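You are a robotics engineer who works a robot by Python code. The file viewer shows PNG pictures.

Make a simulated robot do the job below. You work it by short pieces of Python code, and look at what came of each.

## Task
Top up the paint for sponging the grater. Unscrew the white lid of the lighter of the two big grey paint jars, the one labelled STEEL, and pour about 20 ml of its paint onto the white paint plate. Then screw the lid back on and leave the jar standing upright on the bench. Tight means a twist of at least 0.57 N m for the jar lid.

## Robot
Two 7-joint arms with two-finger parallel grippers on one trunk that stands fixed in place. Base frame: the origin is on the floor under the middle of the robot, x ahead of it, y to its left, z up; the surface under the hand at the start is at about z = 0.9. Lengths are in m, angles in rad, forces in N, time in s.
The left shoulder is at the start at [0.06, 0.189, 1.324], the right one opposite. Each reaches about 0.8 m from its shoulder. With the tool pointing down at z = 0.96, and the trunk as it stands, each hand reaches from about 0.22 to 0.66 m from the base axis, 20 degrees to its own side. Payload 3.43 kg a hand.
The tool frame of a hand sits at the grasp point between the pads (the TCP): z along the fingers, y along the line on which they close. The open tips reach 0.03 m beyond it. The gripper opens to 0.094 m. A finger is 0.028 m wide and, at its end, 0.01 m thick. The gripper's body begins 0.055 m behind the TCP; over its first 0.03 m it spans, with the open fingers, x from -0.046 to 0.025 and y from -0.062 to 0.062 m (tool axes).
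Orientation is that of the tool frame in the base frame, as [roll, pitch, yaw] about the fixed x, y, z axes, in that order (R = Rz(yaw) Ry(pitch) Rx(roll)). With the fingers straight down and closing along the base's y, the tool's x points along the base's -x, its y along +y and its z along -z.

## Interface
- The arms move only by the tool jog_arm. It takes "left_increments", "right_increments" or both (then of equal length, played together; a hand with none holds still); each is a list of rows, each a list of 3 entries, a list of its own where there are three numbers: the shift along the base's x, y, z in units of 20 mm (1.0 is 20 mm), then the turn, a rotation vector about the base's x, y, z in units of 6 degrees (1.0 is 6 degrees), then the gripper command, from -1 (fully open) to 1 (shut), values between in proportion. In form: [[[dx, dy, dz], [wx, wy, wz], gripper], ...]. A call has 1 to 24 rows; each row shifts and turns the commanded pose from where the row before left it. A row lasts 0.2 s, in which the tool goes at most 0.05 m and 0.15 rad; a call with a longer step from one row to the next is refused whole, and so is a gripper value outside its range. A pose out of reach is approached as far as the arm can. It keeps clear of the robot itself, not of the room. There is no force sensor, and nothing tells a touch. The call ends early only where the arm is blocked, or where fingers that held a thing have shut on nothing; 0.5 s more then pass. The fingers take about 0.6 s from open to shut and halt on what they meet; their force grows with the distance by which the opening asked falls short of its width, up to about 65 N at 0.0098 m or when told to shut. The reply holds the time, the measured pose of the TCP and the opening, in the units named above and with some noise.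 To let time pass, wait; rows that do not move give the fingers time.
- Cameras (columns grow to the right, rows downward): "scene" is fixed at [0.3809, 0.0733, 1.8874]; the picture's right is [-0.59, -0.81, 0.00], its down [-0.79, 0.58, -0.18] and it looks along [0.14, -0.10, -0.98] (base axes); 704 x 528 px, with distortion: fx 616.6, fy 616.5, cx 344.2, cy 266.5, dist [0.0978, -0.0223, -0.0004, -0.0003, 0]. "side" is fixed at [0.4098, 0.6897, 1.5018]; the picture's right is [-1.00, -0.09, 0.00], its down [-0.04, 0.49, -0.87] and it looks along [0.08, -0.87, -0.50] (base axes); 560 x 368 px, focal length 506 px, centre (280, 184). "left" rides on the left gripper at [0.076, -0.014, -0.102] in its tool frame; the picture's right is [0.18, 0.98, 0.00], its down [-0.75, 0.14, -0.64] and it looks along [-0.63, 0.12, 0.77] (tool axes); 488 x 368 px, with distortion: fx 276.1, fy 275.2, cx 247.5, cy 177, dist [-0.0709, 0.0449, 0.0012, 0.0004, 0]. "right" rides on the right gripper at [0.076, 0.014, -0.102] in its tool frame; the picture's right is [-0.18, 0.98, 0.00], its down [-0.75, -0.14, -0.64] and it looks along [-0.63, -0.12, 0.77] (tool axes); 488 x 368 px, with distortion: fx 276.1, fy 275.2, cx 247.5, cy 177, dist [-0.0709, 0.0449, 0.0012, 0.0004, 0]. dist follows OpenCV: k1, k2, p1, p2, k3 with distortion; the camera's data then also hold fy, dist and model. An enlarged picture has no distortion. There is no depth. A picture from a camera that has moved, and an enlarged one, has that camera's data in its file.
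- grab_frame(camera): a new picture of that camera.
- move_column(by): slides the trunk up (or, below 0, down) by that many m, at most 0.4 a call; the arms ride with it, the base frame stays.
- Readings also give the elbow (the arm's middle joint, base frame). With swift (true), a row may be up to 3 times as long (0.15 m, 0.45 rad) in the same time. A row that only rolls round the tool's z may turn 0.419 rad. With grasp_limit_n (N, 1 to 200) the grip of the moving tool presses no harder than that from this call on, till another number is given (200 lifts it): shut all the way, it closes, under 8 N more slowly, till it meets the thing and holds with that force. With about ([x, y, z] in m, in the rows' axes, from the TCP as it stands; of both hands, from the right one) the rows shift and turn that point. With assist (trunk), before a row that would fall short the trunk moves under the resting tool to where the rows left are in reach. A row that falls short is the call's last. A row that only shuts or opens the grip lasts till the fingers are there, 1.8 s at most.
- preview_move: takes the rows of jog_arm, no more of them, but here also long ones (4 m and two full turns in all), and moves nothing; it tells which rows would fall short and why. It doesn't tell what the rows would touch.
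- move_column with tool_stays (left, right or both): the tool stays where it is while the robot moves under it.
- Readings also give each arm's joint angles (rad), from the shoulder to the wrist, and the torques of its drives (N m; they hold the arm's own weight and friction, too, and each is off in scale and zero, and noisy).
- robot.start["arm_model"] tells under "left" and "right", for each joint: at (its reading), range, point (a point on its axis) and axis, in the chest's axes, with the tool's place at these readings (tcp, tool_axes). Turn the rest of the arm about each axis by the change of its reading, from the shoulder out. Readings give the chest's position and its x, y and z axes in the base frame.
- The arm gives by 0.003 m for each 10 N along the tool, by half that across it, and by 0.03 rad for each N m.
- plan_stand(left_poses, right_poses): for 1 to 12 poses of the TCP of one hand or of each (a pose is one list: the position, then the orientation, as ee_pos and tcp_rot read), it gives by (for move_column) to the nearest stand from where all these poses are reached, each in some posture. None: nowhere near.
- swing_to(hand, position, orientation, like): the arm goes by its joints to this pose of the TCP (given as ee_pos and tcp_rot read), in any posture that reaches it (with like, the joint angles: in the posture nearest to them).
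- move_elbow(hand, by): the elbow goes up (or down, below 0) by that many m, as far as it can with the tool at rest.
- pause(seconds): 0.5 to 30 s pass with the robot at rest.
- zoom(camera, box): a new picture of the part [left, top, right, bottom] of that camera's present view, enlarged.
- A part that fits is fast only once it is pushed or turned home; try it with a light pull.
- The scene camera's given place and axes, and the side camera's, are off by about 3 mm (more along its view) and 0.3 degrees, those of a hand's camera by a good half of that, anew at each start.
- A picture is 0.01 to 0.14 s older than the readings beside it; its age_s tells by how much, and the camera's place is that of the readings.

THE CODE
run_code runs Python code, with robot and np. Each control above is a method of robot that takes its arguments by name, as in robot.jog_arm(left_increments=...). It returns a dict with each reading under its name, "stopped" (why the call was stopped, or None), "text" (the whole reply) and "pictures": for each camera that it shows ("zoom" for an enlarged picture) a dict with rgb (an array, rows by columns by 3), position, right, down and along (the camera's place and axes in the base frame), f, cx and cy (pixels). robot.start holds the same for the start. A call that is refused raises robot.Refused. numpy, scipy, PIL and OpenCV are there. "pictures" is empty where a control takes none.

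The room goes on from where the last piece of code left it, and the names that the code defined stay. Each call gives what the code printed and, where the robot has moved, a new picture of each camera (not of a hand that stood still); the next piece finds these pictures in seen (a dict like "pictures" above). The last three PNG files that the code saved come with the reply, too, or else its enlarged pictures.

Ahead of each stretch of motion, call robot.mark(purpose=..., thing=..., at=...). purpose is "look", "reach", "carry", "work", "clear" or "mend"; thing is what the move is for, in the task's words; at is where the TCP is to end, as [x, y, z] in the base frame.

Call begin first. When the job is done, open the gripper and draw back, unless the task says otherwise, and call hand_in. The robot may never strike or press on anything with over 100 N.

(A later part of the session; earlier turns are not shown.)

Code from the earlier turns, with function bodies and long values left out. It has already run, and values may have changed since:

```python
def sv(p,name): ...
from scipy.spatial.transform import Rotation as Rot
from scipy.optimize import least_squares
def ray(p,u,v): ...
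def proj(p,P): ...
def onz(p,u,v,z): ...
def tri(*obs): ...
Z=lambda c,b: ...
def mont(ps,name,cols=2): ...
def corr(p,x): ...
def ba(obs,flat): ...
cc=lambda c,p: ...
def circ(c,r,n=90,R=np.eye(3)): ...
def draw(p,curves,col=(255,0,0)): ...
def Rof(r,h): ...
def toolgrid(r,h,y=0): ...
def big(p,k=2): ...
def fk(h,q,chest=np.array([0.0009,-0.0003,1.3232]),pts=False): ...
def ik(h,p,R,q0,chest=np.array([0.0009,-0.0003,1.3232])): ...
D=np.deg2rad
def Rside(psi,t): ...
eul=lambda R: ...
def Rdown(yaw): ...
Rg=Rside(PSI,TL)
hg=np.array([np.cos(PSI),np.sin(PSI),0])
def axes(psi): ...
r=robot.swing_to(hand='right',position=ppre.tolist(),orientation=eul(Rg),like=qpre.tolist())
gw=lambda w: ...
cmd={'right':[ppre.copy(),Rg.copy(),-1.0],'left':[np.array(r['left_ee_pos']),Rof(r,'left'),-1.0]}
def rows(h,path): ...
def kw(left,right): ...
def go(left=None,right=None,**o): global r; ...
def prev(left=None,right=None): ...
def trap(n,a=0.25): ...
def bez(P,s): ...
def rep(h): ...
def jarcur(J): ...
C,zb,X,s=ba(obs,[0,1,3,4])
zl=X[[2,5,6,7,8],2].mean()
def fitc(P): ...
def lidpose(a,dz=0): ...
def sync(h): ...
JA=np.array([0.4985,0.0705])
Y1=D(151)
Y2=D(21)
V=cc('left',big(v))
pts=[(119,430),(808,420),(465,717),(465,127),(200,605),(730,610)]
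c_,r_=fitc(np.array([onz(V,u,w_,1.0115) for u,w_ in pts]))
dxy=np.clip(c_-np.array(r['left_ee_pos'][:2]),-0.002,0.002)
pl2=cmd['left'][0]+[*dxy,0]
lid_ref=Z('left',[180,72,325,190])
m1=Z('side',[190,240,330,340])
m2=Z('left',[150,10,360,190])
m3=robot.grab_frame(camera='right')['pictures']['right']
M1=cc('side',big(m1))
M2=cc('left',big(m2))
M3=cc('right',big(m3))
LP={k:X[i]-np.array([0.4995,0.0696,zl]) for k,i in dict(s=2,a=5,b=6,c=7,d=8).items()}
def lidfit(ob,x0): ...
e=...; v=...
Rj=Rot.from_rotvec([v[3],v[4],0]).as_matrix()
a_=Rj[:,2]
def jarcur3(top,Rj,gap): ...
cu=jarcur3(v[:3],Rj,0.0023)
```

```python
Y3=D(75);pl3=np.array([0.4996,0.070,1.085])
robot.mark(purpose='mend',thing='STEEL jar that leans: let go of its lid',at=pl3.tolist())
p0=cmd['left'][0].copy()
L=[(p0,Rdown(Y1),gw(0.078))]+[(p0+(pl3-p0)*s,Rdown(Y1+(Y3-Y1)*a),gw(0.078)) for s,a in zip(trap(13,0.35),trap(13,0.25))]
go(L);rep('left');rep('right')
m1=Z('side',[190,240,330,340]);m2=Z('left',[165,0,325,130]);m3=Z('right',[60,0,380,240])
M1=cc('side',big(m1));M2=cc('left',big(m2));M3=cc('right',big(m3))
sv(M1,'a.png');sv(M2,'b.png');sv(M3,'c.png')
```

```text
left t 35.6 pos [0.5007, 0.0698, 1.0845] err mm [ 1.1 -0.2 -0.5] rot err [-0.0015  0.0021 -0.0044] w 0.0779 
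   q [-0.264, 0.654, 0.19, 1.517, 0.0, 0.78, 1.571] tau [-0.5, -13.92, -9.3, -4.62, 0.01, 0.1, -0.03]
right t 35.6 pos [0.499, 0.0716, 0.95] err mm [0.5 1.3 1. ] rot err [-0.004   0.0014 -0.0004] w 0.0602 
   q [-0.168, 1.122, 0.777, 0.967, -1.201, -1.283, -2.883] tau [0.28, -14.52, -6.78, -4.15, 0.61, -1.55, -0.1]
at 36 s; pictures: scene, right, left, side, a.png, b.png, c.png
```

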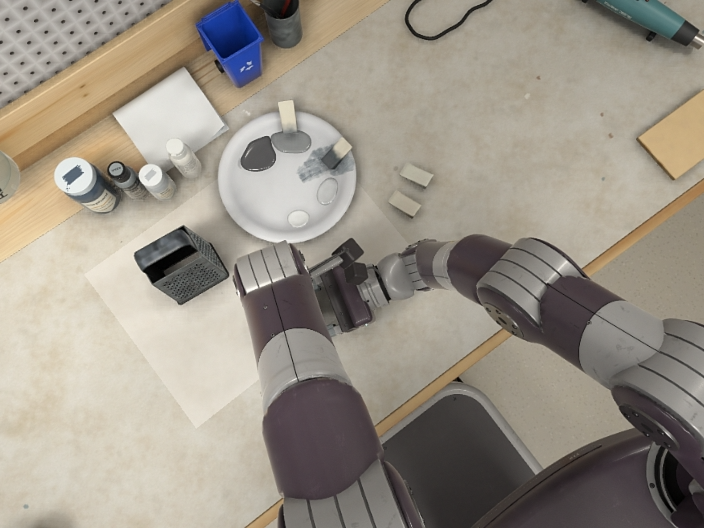

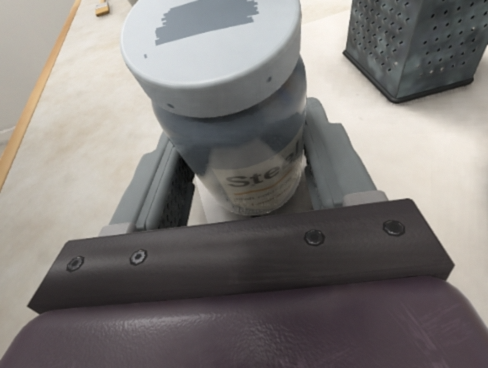

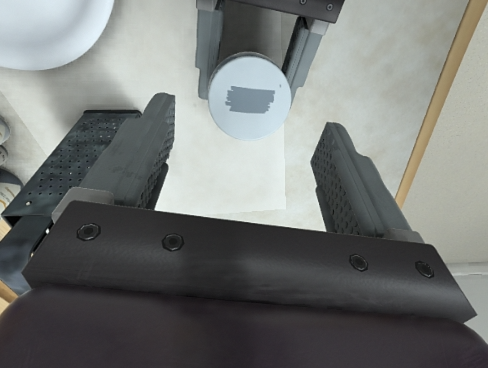

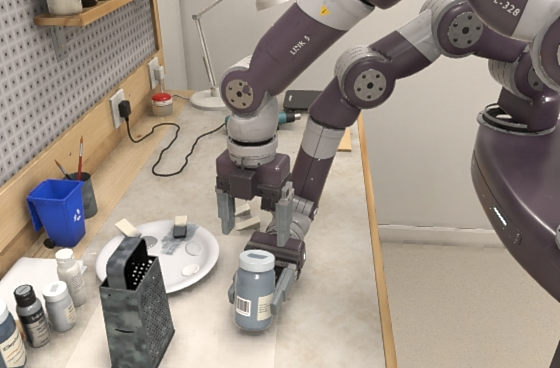

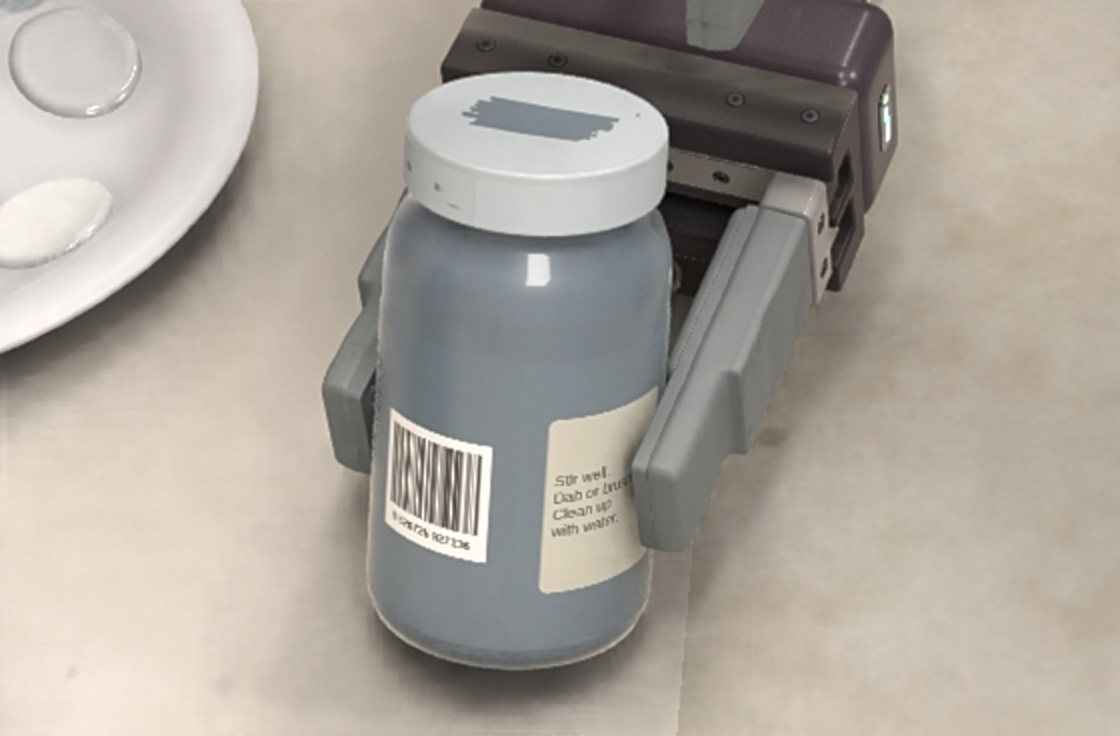

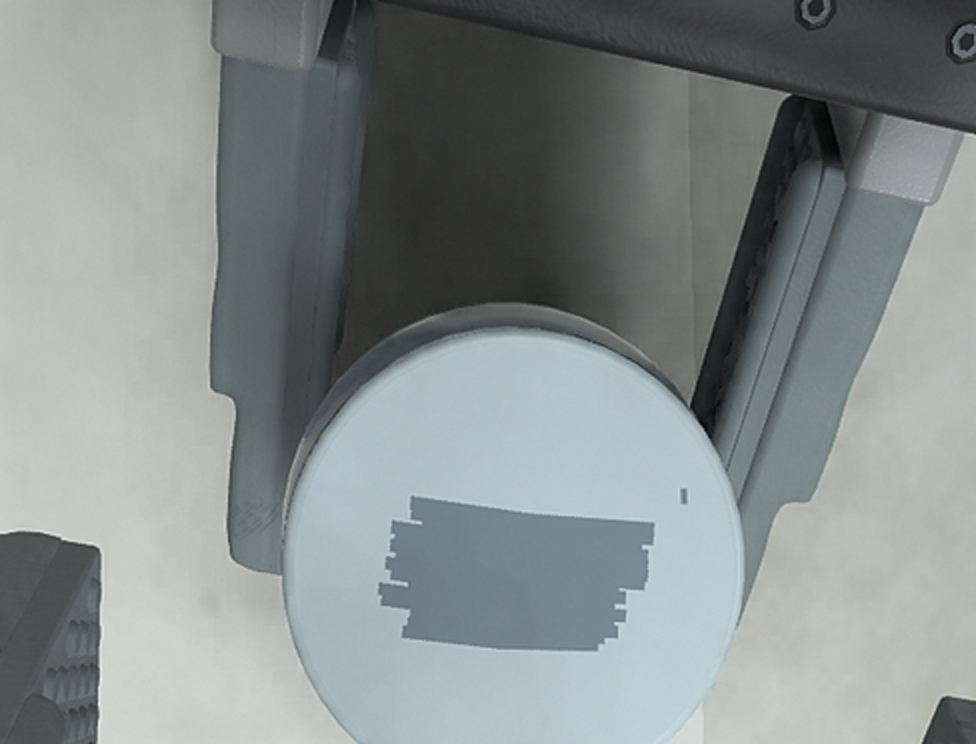

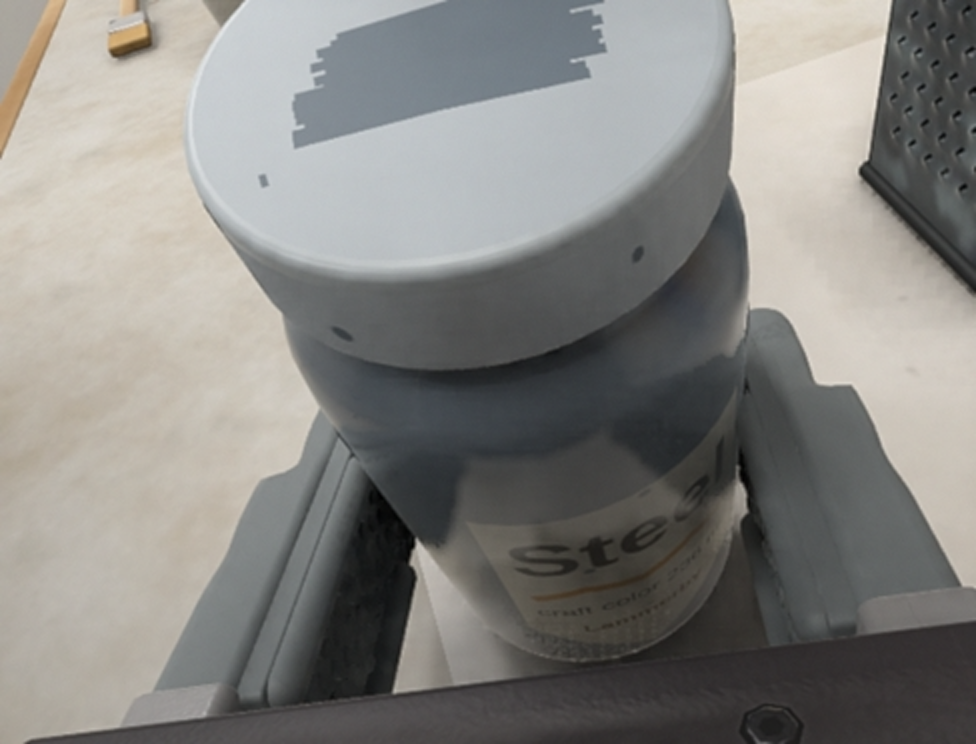

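```python
v,e=lidfit([(M2,'s',684,496),(M2,'a',655,523),(M2,'b',412,495),(M2,'c',402,637),(M2,'d',597,650),(M1,'s',638,115),(M1,'a',619,118),(M3,'s',263,180),(M3,'a',294,149),(M3,'b',591,77),(M3,'d',336,33)],[0.499,0.07,1.017,0,0,1.0])
print(v[:3],np.rad2deg(v[3:]),e)
def jarfit(sil,top,x0):
    def res(u):
        a=Rot.from_rotvec([u[0],u[1],0]).as_matrix()[:,2];c=top+[u[2],u[3],0];out=[]
        for p,uu,vv in sil:
            o,d=ray(p,uu,vv);n=np.cross(d,a);out.append(abs((c-o)@n)/np.linalg.norm(n)-u[4])
        return np.r_[out,u[2]*0.5,u[3]*0.5]*1000
    s=least_squares(res,x0);return s.x,s.fun
u,e=jarfit([(M1,384,260),(M1,367,570),(M1,671,270),(M1,650,590),(M3,748,290),(M3,420,548),(M3,350,447),(M3,300,360),(M2,500,302),(M2,400,333),(M2,610,338)],v[:3],[0.25,0,0,0,0.031]);print(np.rad2deg(u[:2]),u[2:],e)
Rj=Rot.from_rotvec([v[3],v[4],0]).as_matrix();cu=jarcur3(v[:3],Rj,0.0023)
sv(draw(M1,cu),'a.png');sv(draw(M3,cu),'c.png')
```

```text
[0.4997 0.0704 1.0153] [15.3145 -2.508  70.7649] 7.524135304343531
[15.1302 -1.8854] [0.0005 0.0017 0.0304] [-0.5308  0.7666  0.5005 -0.1091 -0.1534  0.6103  0.2465 -0.9478 -0.0123  0.5371 -0.9076  0.2644  0.8652]
at 36 s; pictures: a.png, c.png
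```

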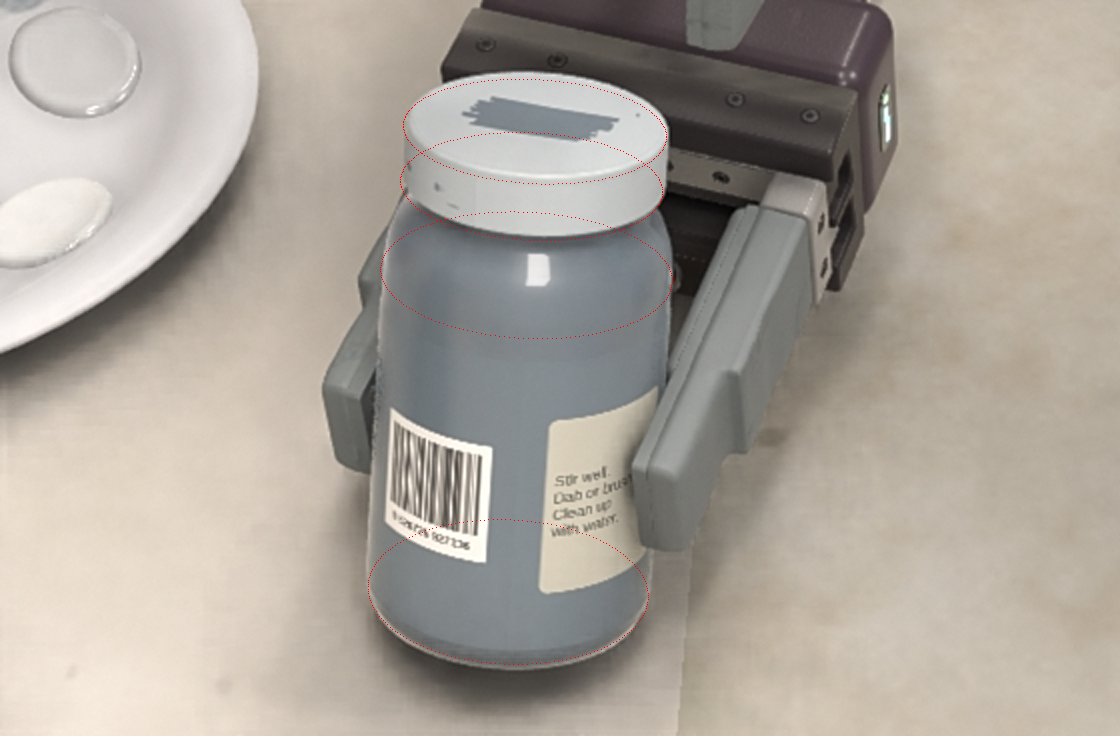

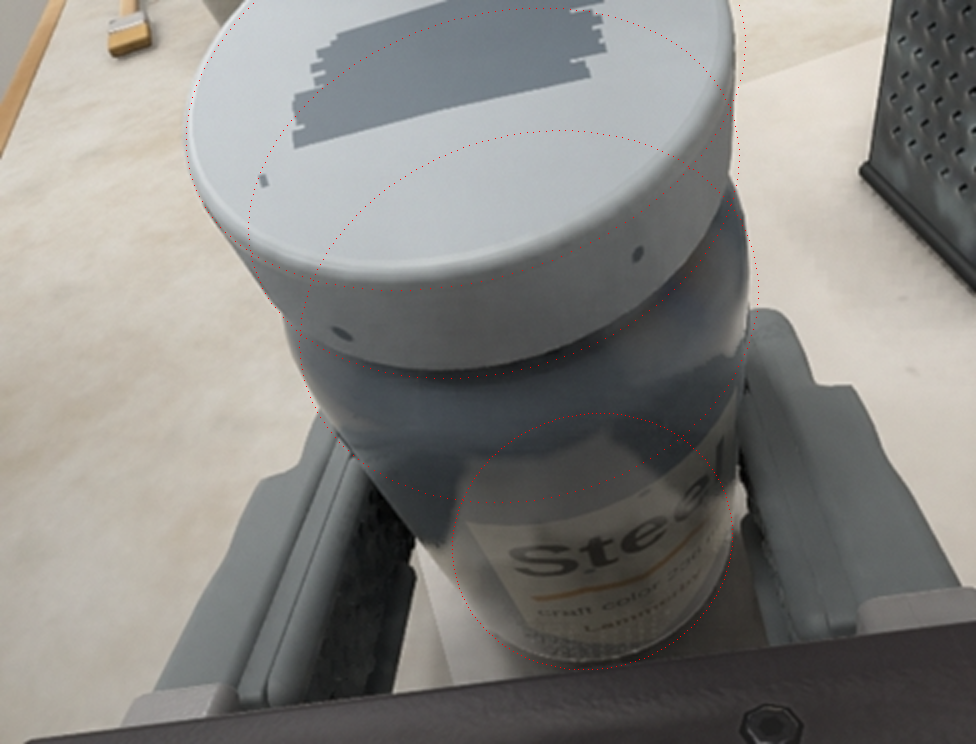

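```python
top=v[:3].copy();rv=-D(np.array([15.2,-2.3,0]))
p0=cmd['right'][0].copy();R0=cmd['right'][1].copy()
top1=np.array([0.4997,0.0704,1.0134])
def st(s,a):
    Q=Rot.from_rotvec(rv*a).as_matrix();T=bez([top,top+[0,0,0.007],top1+[0,0,0.007],top1],s)
    return (T+Q@(p0-top),Q@R0,1)
Rr=[st(s,a) for s,a in zip(trap(12,0.2),np.r_[0,trap(8,0.4),1,1,1])]
robot.mark(purpose='mend',thing='STEEL jar: stand it upright',at=Rr[-1][0].tolist())
t=prev(None,Rr);print(t)
if 'every row' in t:
    go(None,Rr);rep('right')
    M1=cc('side',big(Z('side',[190,240,330,340])));M2=cc('left',big(Z('left',[155,0,345,150])));M3=cc('right',big(Z('right',[60,0,380,240])))
    cu=jarcur3(top1,np.eye(3),0.0023)
    sv(draw(M1,cu),'a.png');sv(draw(M2,cu),'b.png');sv(draw(M3,cu),'c.png')
```

```text
every row is in reach
right t 38.2 pos [0.4952, 0.0539, 0.9501] err mm [-0.6671  1.0026  0.5494] rot err [ 0.0026  0.001  -0.0043] w 0.0602 
   q [-0.168, 0.927, 0.808, 1.121, -1.272, -1.026, -2.871] tau [0.29, -14.17, -7.09, -4.07, 0.63, -1.35, -0.11]
at 38 s; pictures: scene, right, side, a.png, b.png, c.png
```

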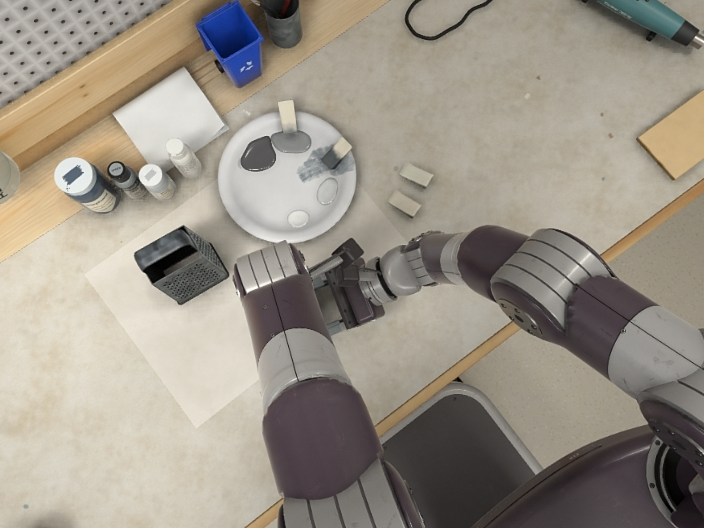

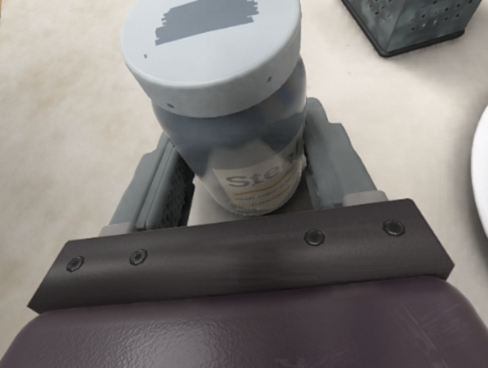

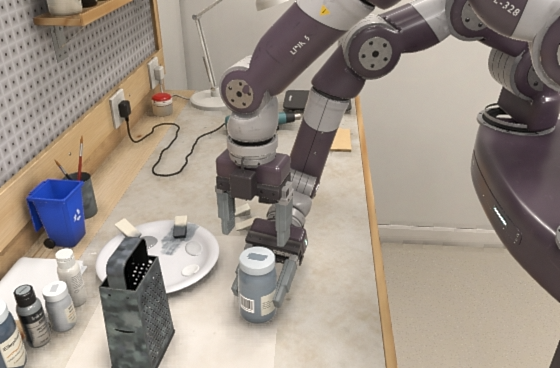

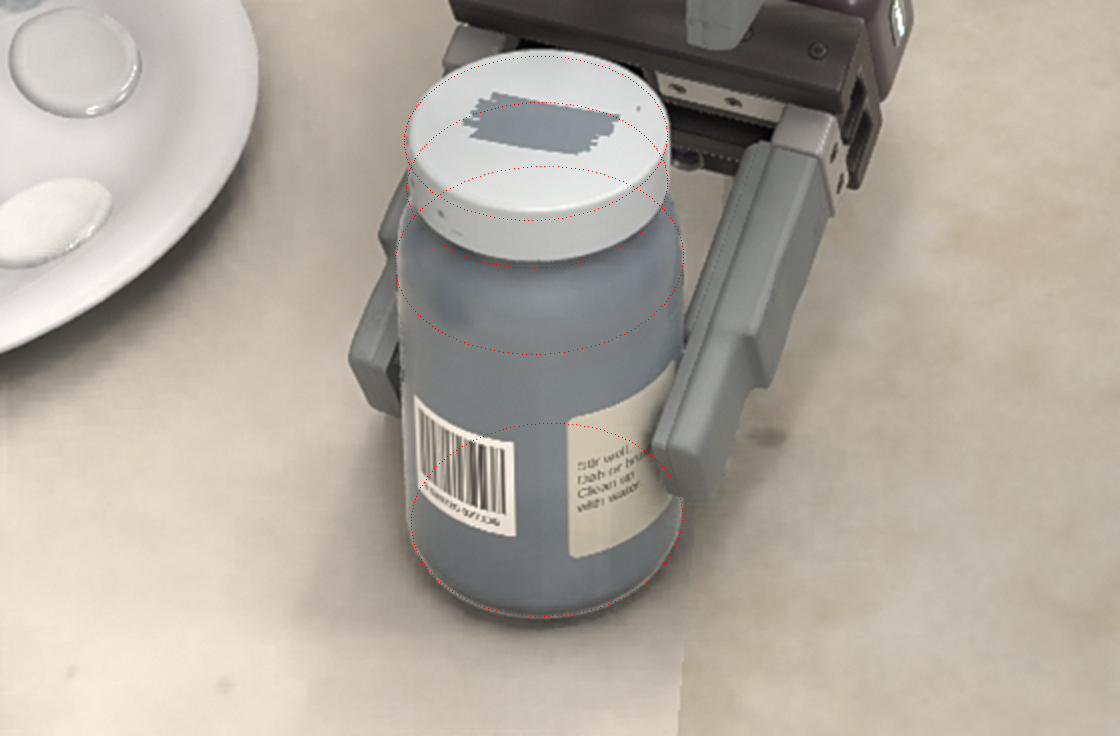

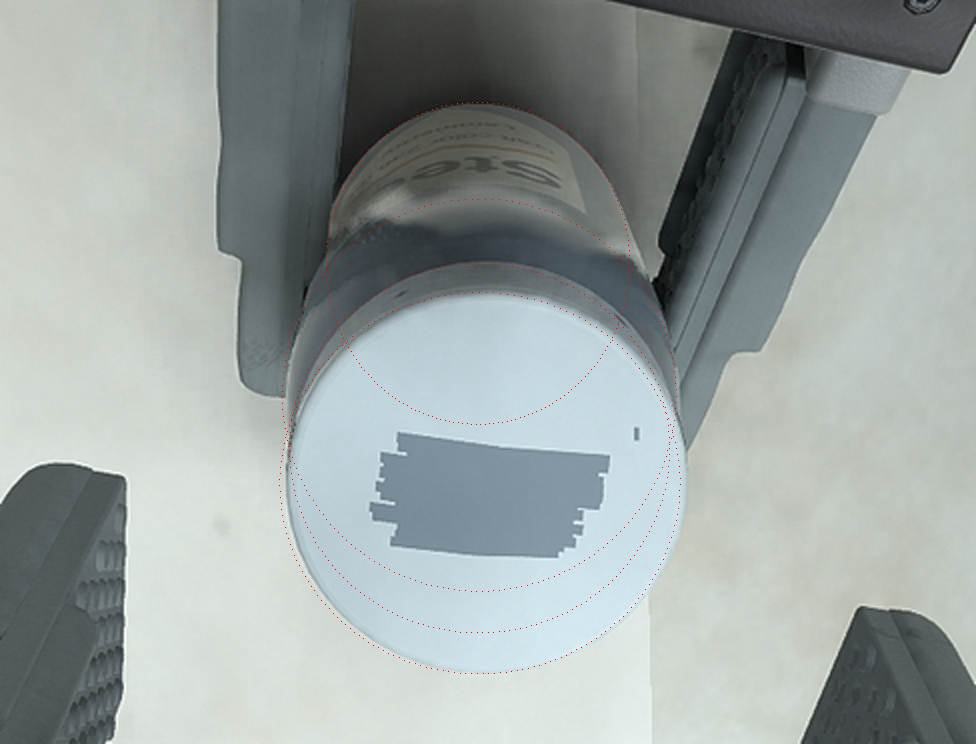

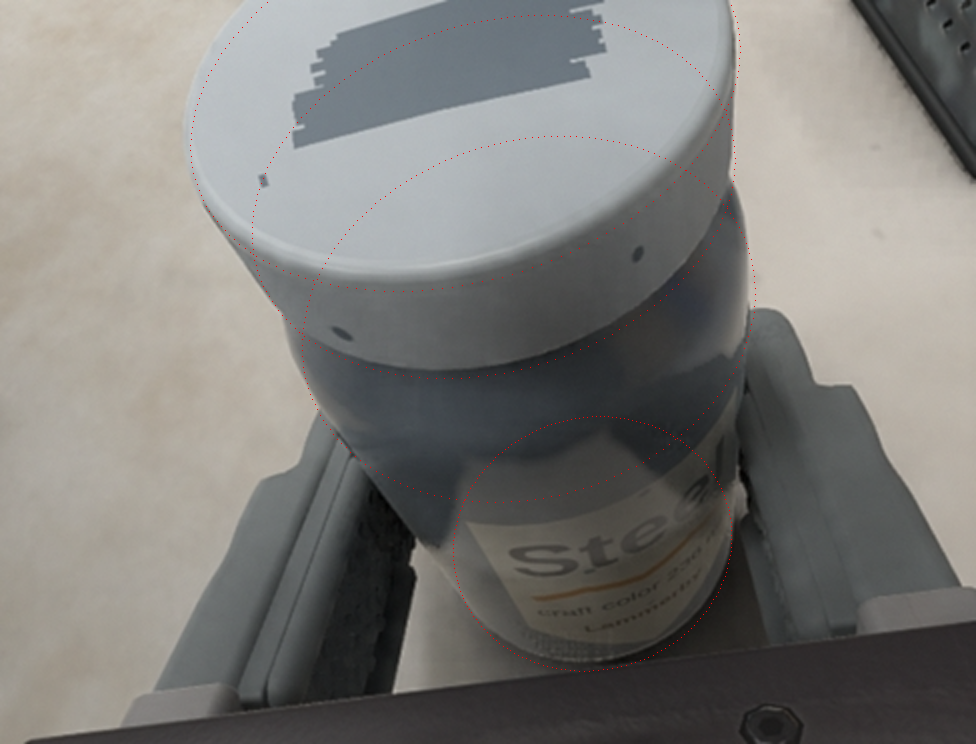

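```python
JA=np.array([0.4997,0.0704])
pg2=np.array([*JA,0.949])+0.010*hg-[0,0.0008,0.0015]
robot.mark(purpose='mend',thing='STEEL jar: grip it deeper',at=pg2.tolist())
p0=cmd['right'][0]-[0,0,0.001];R0=cmd['right'][1].copy();dv=Rot.from_matrix(Rg@R0.T).as_rotvec()
Rr=[(p0,R0,1),(p0,R0,gw(0.08))]+[(p0+(pg2-p0)*s,Rot.from_rotvec(dv*s).as_matrix()@R0,gw(0.08)) for s in trap(7,0.35)]
t=prev(None,Rr);print(t)
if 'every row' in t:
    go(None,Rr);rep('right')
    M2=cc('left',big(Z('left',[155,0,345,150])))
    go(None,[(pg2,Rg,1)],grasp_limit_n=60);rep('right')
    M1=cc('side',big(Z('side',[190,240,330,340])));M2=cc('left',big(Z('left',[155,0,345,150])));M3=cc('right',big(Z('right',[60,0,380,240])))
    cu=jarcur3(top1,np.eye(3),0.0023)
    sv(draw(M1,cu),'a.png');sv(draw(M2,cu),'b.png');sv(draw(M3,cu),'c.png')
```

```text
every row is in reach
right t 40.6 pos [0.5018, 0.0806, 0.9472] err mm [-0.4882  1.3407 -0.3   ] rot err [-0.0045  0.0034  0.0014] w 0.0803 
   q [-0.188, 1.14, 0.768, 0.937, -1.189, -1.271, -2.862] tau [0.28, -13.51, -6.26, -3.88, 0.57, -1.07, -0.12]
right t 41.6 pos [0.5015, 0.0806, 0.9471] err mm [-0.7882  1.3407 -0.4   ] rot err [-0.0039  0.0054  0.0012] w 0.064 
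   q [-0.188, 1.138, 0.768, 0.939, -1.189, -1.272, -2.861] tau [0.29, -13.91, -6.16, -3.22, 0.28, -1.07, -0.08]
at 42 s; pictures: scene, right, side, a.png, b.png, c.png
```

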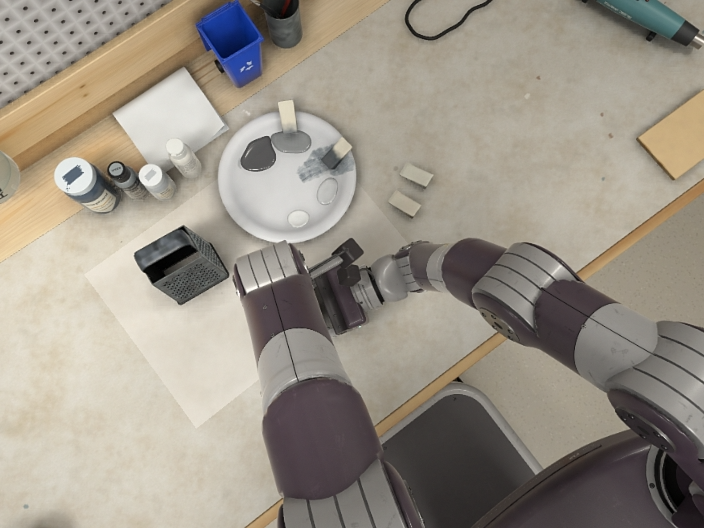

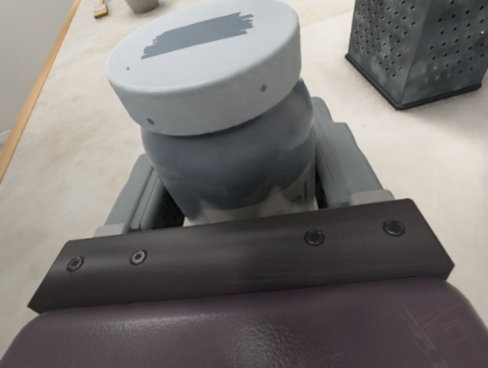

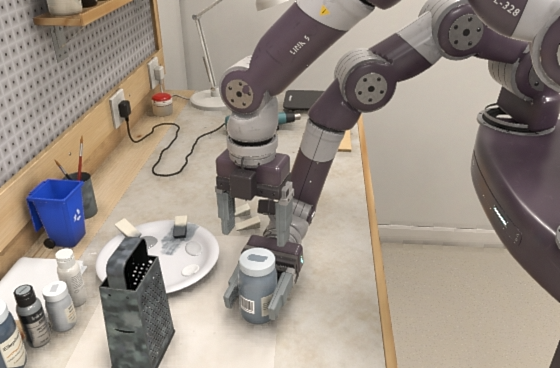

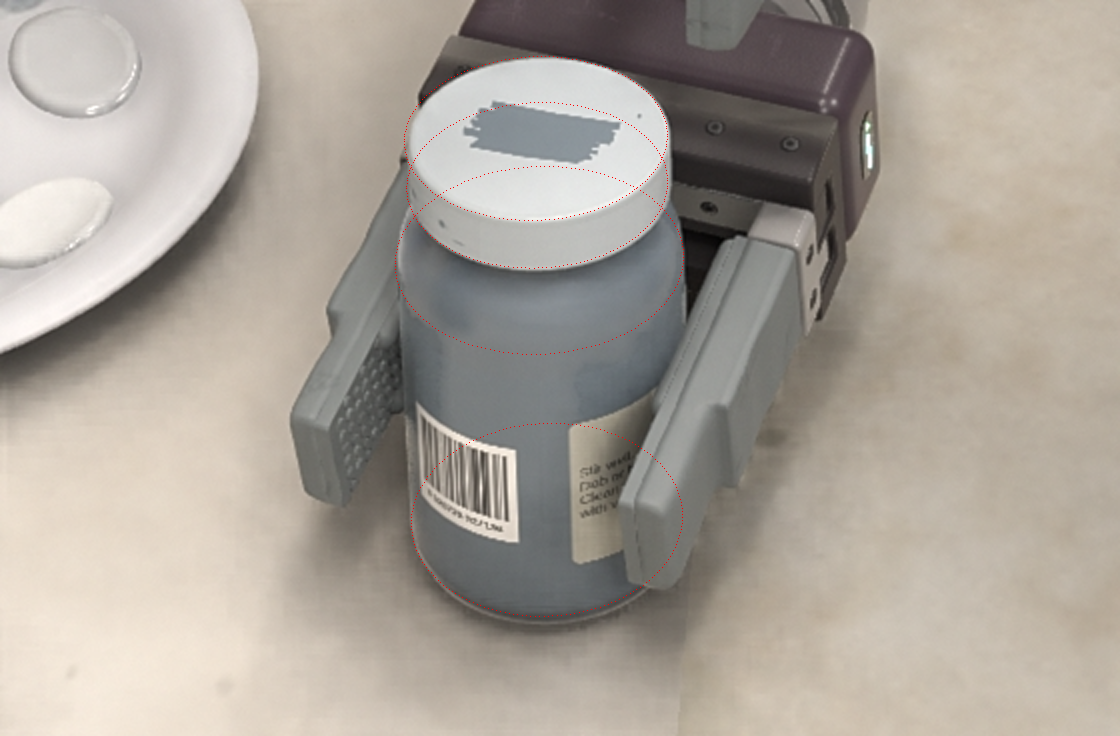

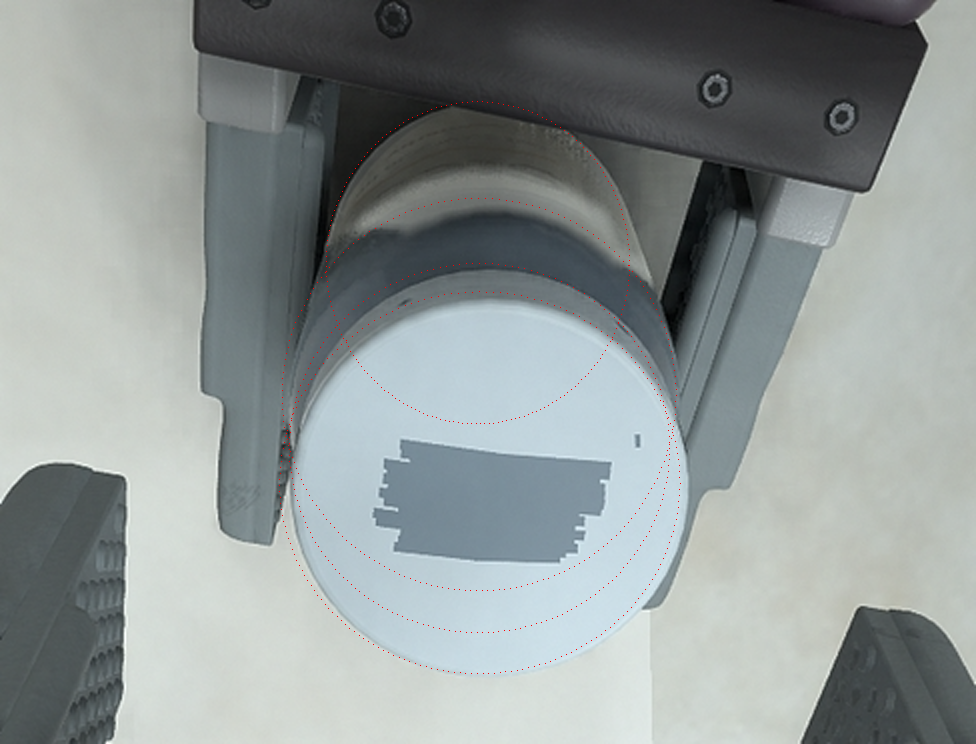

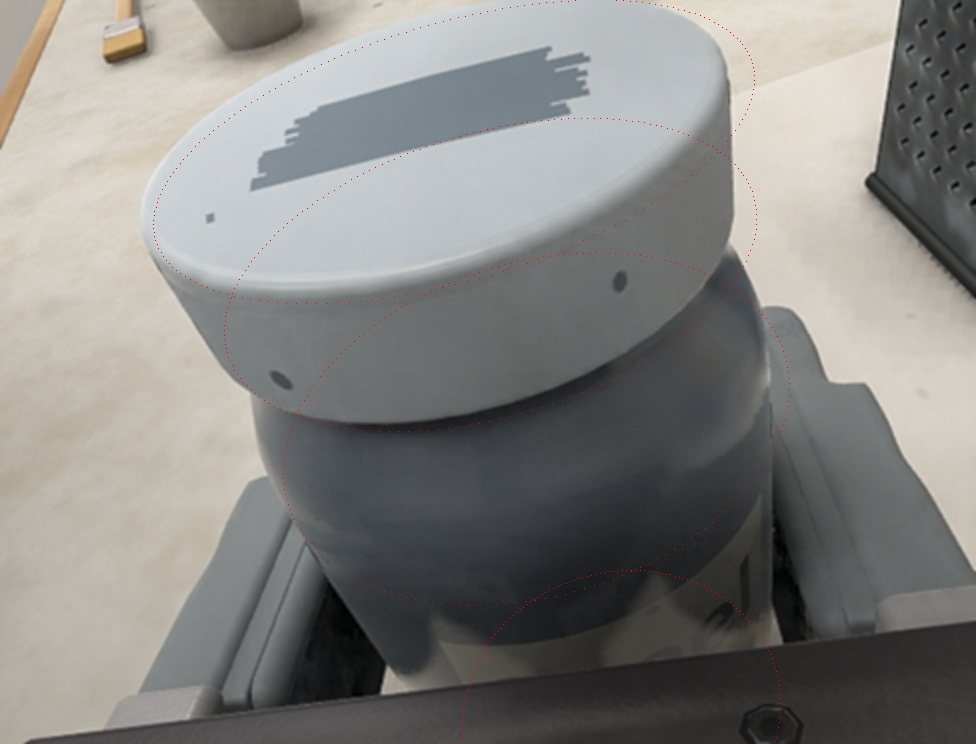

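```python
v,e=lidfit([(M2,'s',638,441),(M2,'a',611,462),(M2,'b',401,439),(M2,'c',393,550),(M2,'d',559,563),(M1,'s',639,115),(M1,'a',621,122),(M3,'s',210,218),(M3,'a',249,192),(M3,'b',571,113),(M3,'c',551,46)],[0.499,0.07,1.017,0,0,1.0])
print(v[:3],np.rad2deg(v[3:]),e)
lid_seat=v.copy();seat_img=M3
pl4=np.array([v[0],v[1]-0.0005,1.030])
robot.mark(purpose='mend',thing='white lid: grip it again',at=pl4.tolist())
p0=cmd['left'][0].copy()
go([(p0+(pl4-p0)*s,Rdown(Y3),gw(0.078-0.008*s)) for s in trap(8,0.4)]);rep('left')
V=cc('left',big(Z('left',[180,72,325,190])));sv(V,'a.png');sv(big(Z('right',[60,0,380,240])),'b.png');sv(big(Z('side',[205,225,315,297])),'c.png')
```

```text
[0.4982 0.0711 1.0131] [-0.0981  0.1284 70.9787] 3.316460094881677
left t 43.5 pos [0.5001, 0.0702, 1.0305] err mm [ 1.857  -0.3667  0.5   ] rot err [-0.0062  0.     -0.0024] w 0.0711 
   q [-0.262, 0.742, 0.243, 1.497, 0.007, 0.656, 1.566] tau [0.04, -14.07, -9.22, -4.18, -0.05, 0.1, -0.07]
at 44 s; pictures: scene, left, side, a.png, b.png, c.png
```

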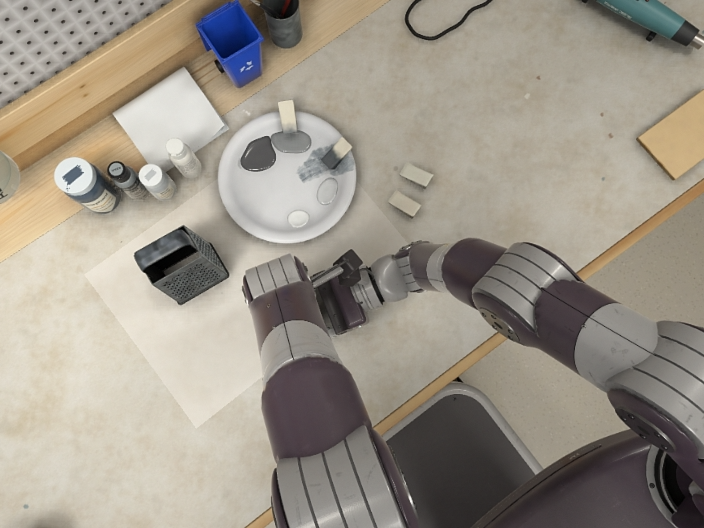

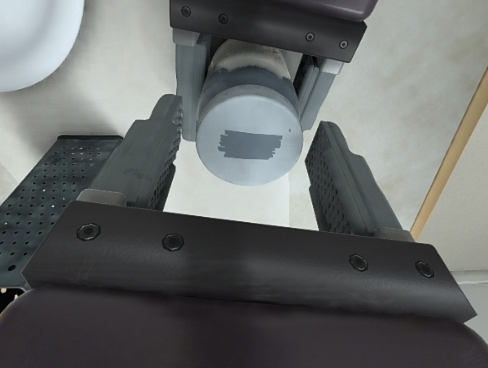

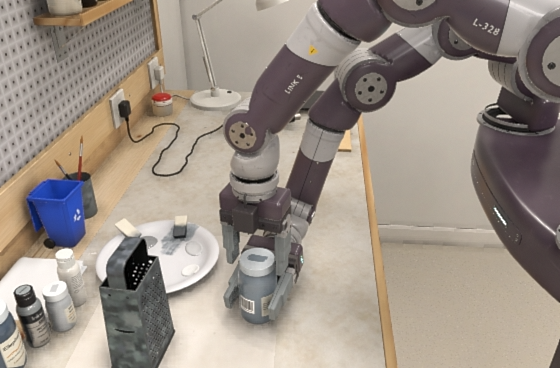

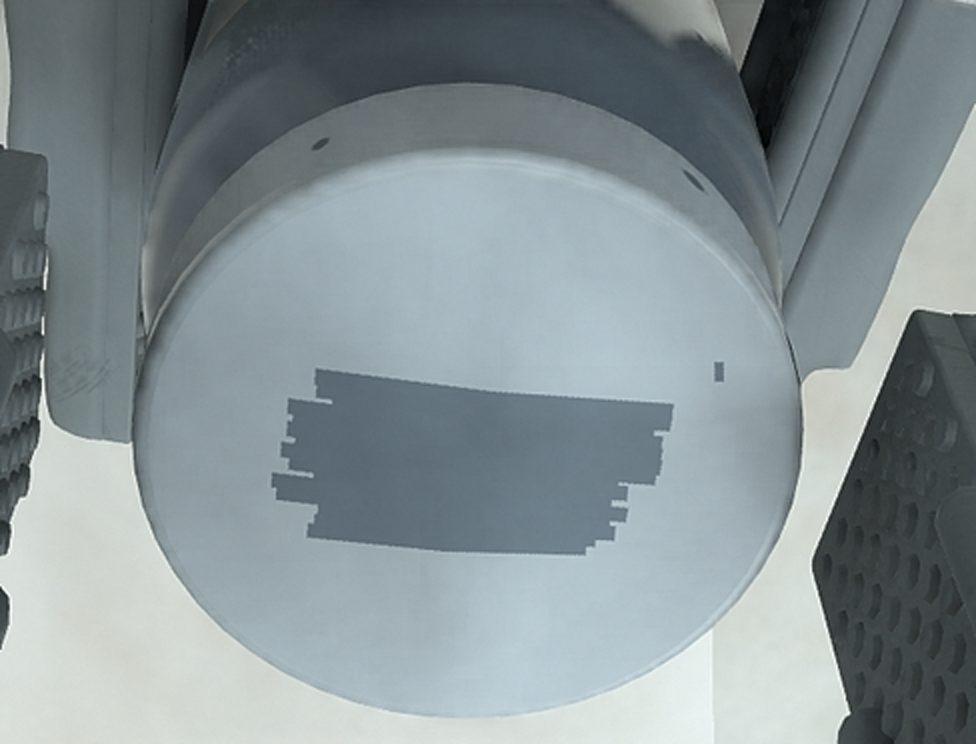

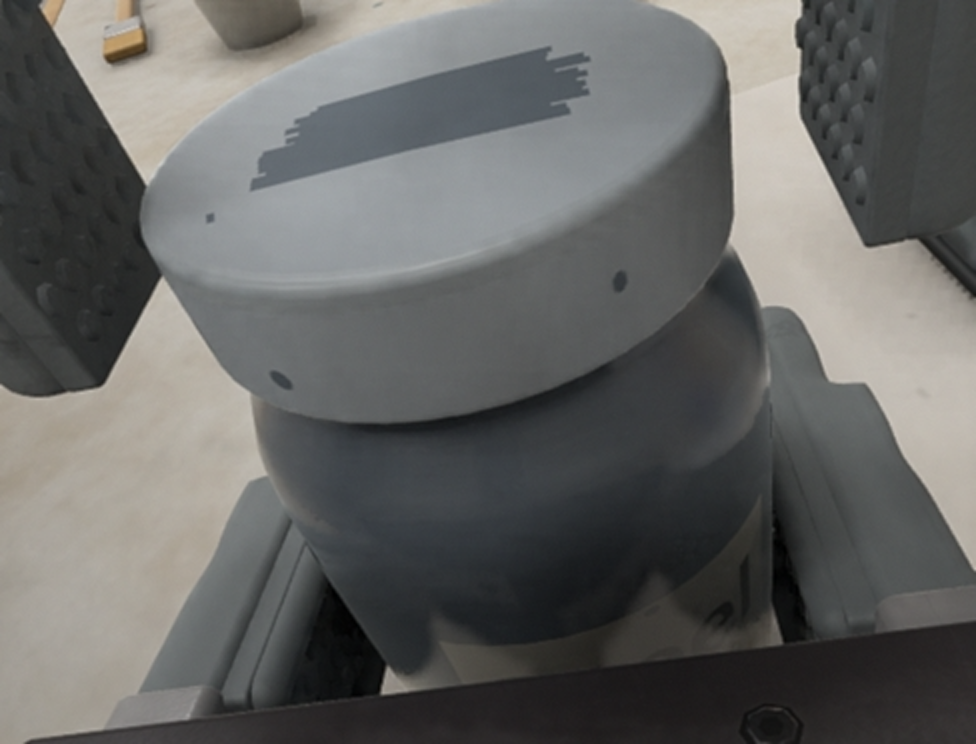

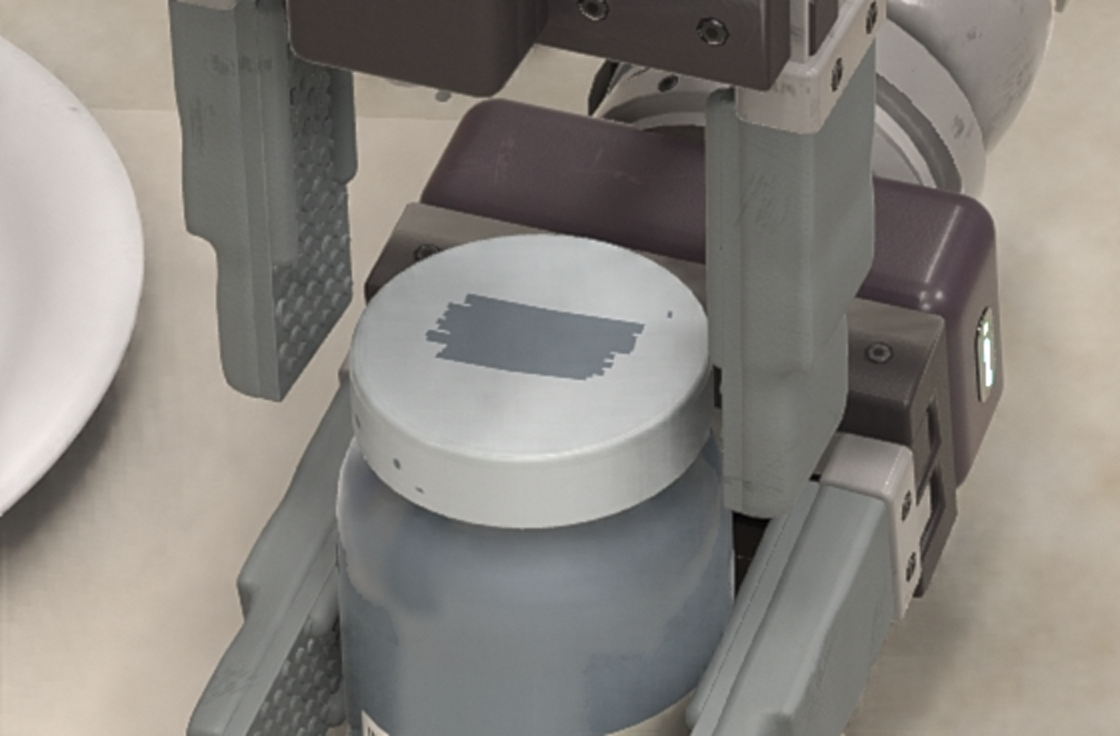

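```python
pl4=cmd['left'][0]+0.0012*hg+[0,0,-0.0005]
go([(pl4,Rdown(Y3),gw(0.07)),(pl4,Rdown(Y3),1)],grasp_limit_n=25);rep('left');rep('right')
r_grip3=r;A0=Z('left',[180,72,325,190]);B0=Z('right',[60,0,380,240])
go([(pl4+[0,0,0.004*s],Rdown(Y3),1) for s in trap(4,0.4)]);rep('left');rep('right')
A1=Z('left',[180,72,325,190]);B1=Z('right',[60,0,380,240]);mont([A0,A1,B0,B1],'a.png')
```

```text
left t 44.8 pos [0.499, 0.0719, 1.0294] err mm [ 0.4464  0.1742 -0.1   ] rot err [-0.0002 -0.0006 -0.0034] w 0.0539 
   q [-0.262, 0.744, 0.244, 1.497, -0.002, 0.654, 1.571] tau [-0.54, -14.68, -8.79, -3.72, -0.05, -0.02, -0.02]
right t 44.8 pos [0.5015, 0.0805, 0.9471] err mm [-0.7882  1.2407 -0.4   ] rot err [-0.0039  0.0056  0.0002] w 0.064 
   q [-0.188, 1.138, 0.77, 0.939, -1.189, -1.271, -2.862] tau [0.3, -13.73, -6.01, -3.34, 0.36, -1.12, -0.09]
left t 45.7 pos [0.4999, 0.072, 1.0337] err mm [1.3464 0.2742 0.2   ] rot err [-0.0002 -0.0006 -0.0034] w 0.0538 
   q [-0.26, 0.737, 0.241, 1.499, -0.002, 0.663, 1.569] tau [-0.21, -14.07, -9.15, -4.22, 0.03, 0.11, -0.08]
right t 45.7 pos [0.5014, 0.0805, 0.9471] err mm [-0.8882  1.2407 -0.4   ] rot err [-0.0039  0.0056  0.0022] w 0.064 
   q [-0.188, 1.138, 0.77, 0.939, -1.189, -1.271, -2.861] tau [0.32, -13.44, -6.14, -3.59, 0.33, -1.09, -0.06]
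at 46 s; pictures: scene, left, side, a.png
```

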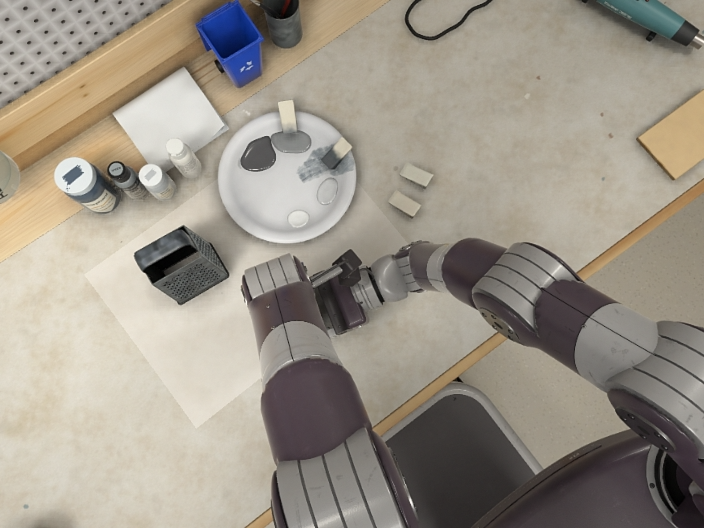

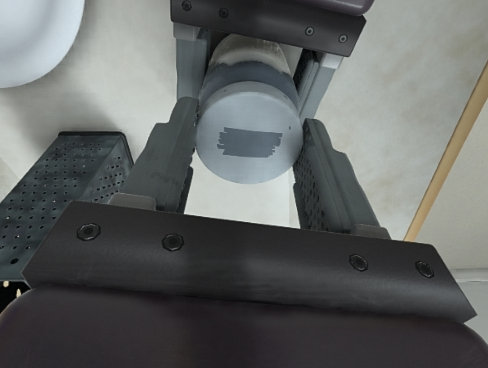

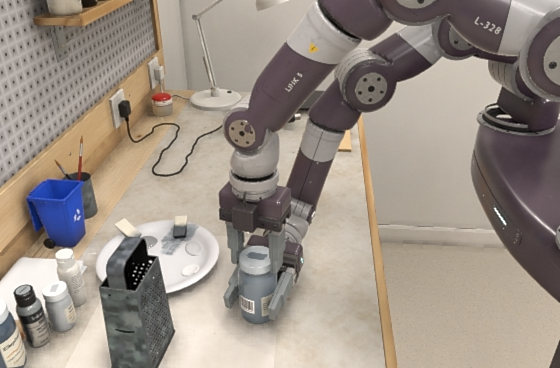

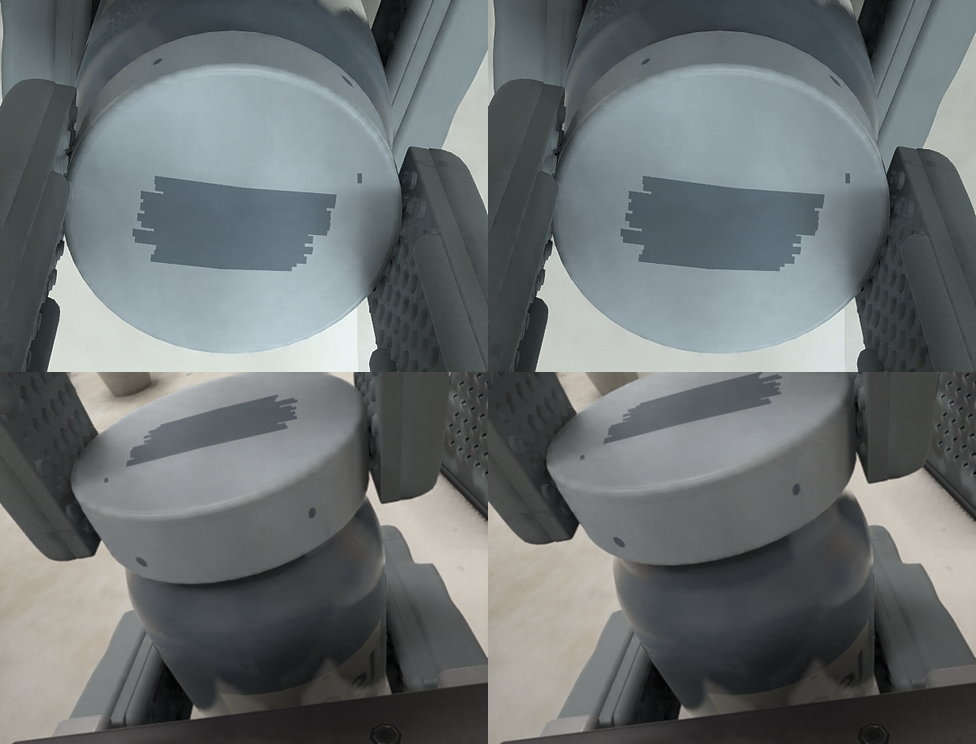

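```python
robot.mark(purpose='carry',thing='white lid, off the jar',at=(pl4+[0,0,0.016]).tolist())
go([(pl4+[0,0,0.004+0.012*s],Rdown(Y3),1) for s in trap(6,0.3)]);rep('left');rep('right')
A2=Z('left',[180,72,325,190]);B2=Z('right',[60,0,380,240]);mont([A1,A2,B1,B2],'a.png');sv(big(Z('side',[205,225,315,297])),'c.png')
```

```text
left t 47.2 pos [0.5, 0.0714, 1.0461] err mm [ 1.4464 -0.3258  0.6   ] rot err [-0.0002 -0.0006 -0.0034] w 0.0538 
   q [-0.262, 0.712, 0.232, 1.504, -0.002, 0.689, 1.571] tau [-0.5, -14.3, -9.17, -3.85, -0.02, 0.1, -0.03]
right t 47.2 pos [0.5015, 0.0805, 0.9471] err mm [-0.7882  1.2407 -0.4   ] rot err [-0.0039  0.0056  0.0002] w 0.064 
   q [-0.188, 1.138, 0.77, 0.939, -1.189, -1.271, -2.861] tau [0.29, -13.65, -6.09, -3.31, 0.34, -1.09, -0.11]
at 47 s; pictures: scene, left, side, a.png, c.png
```

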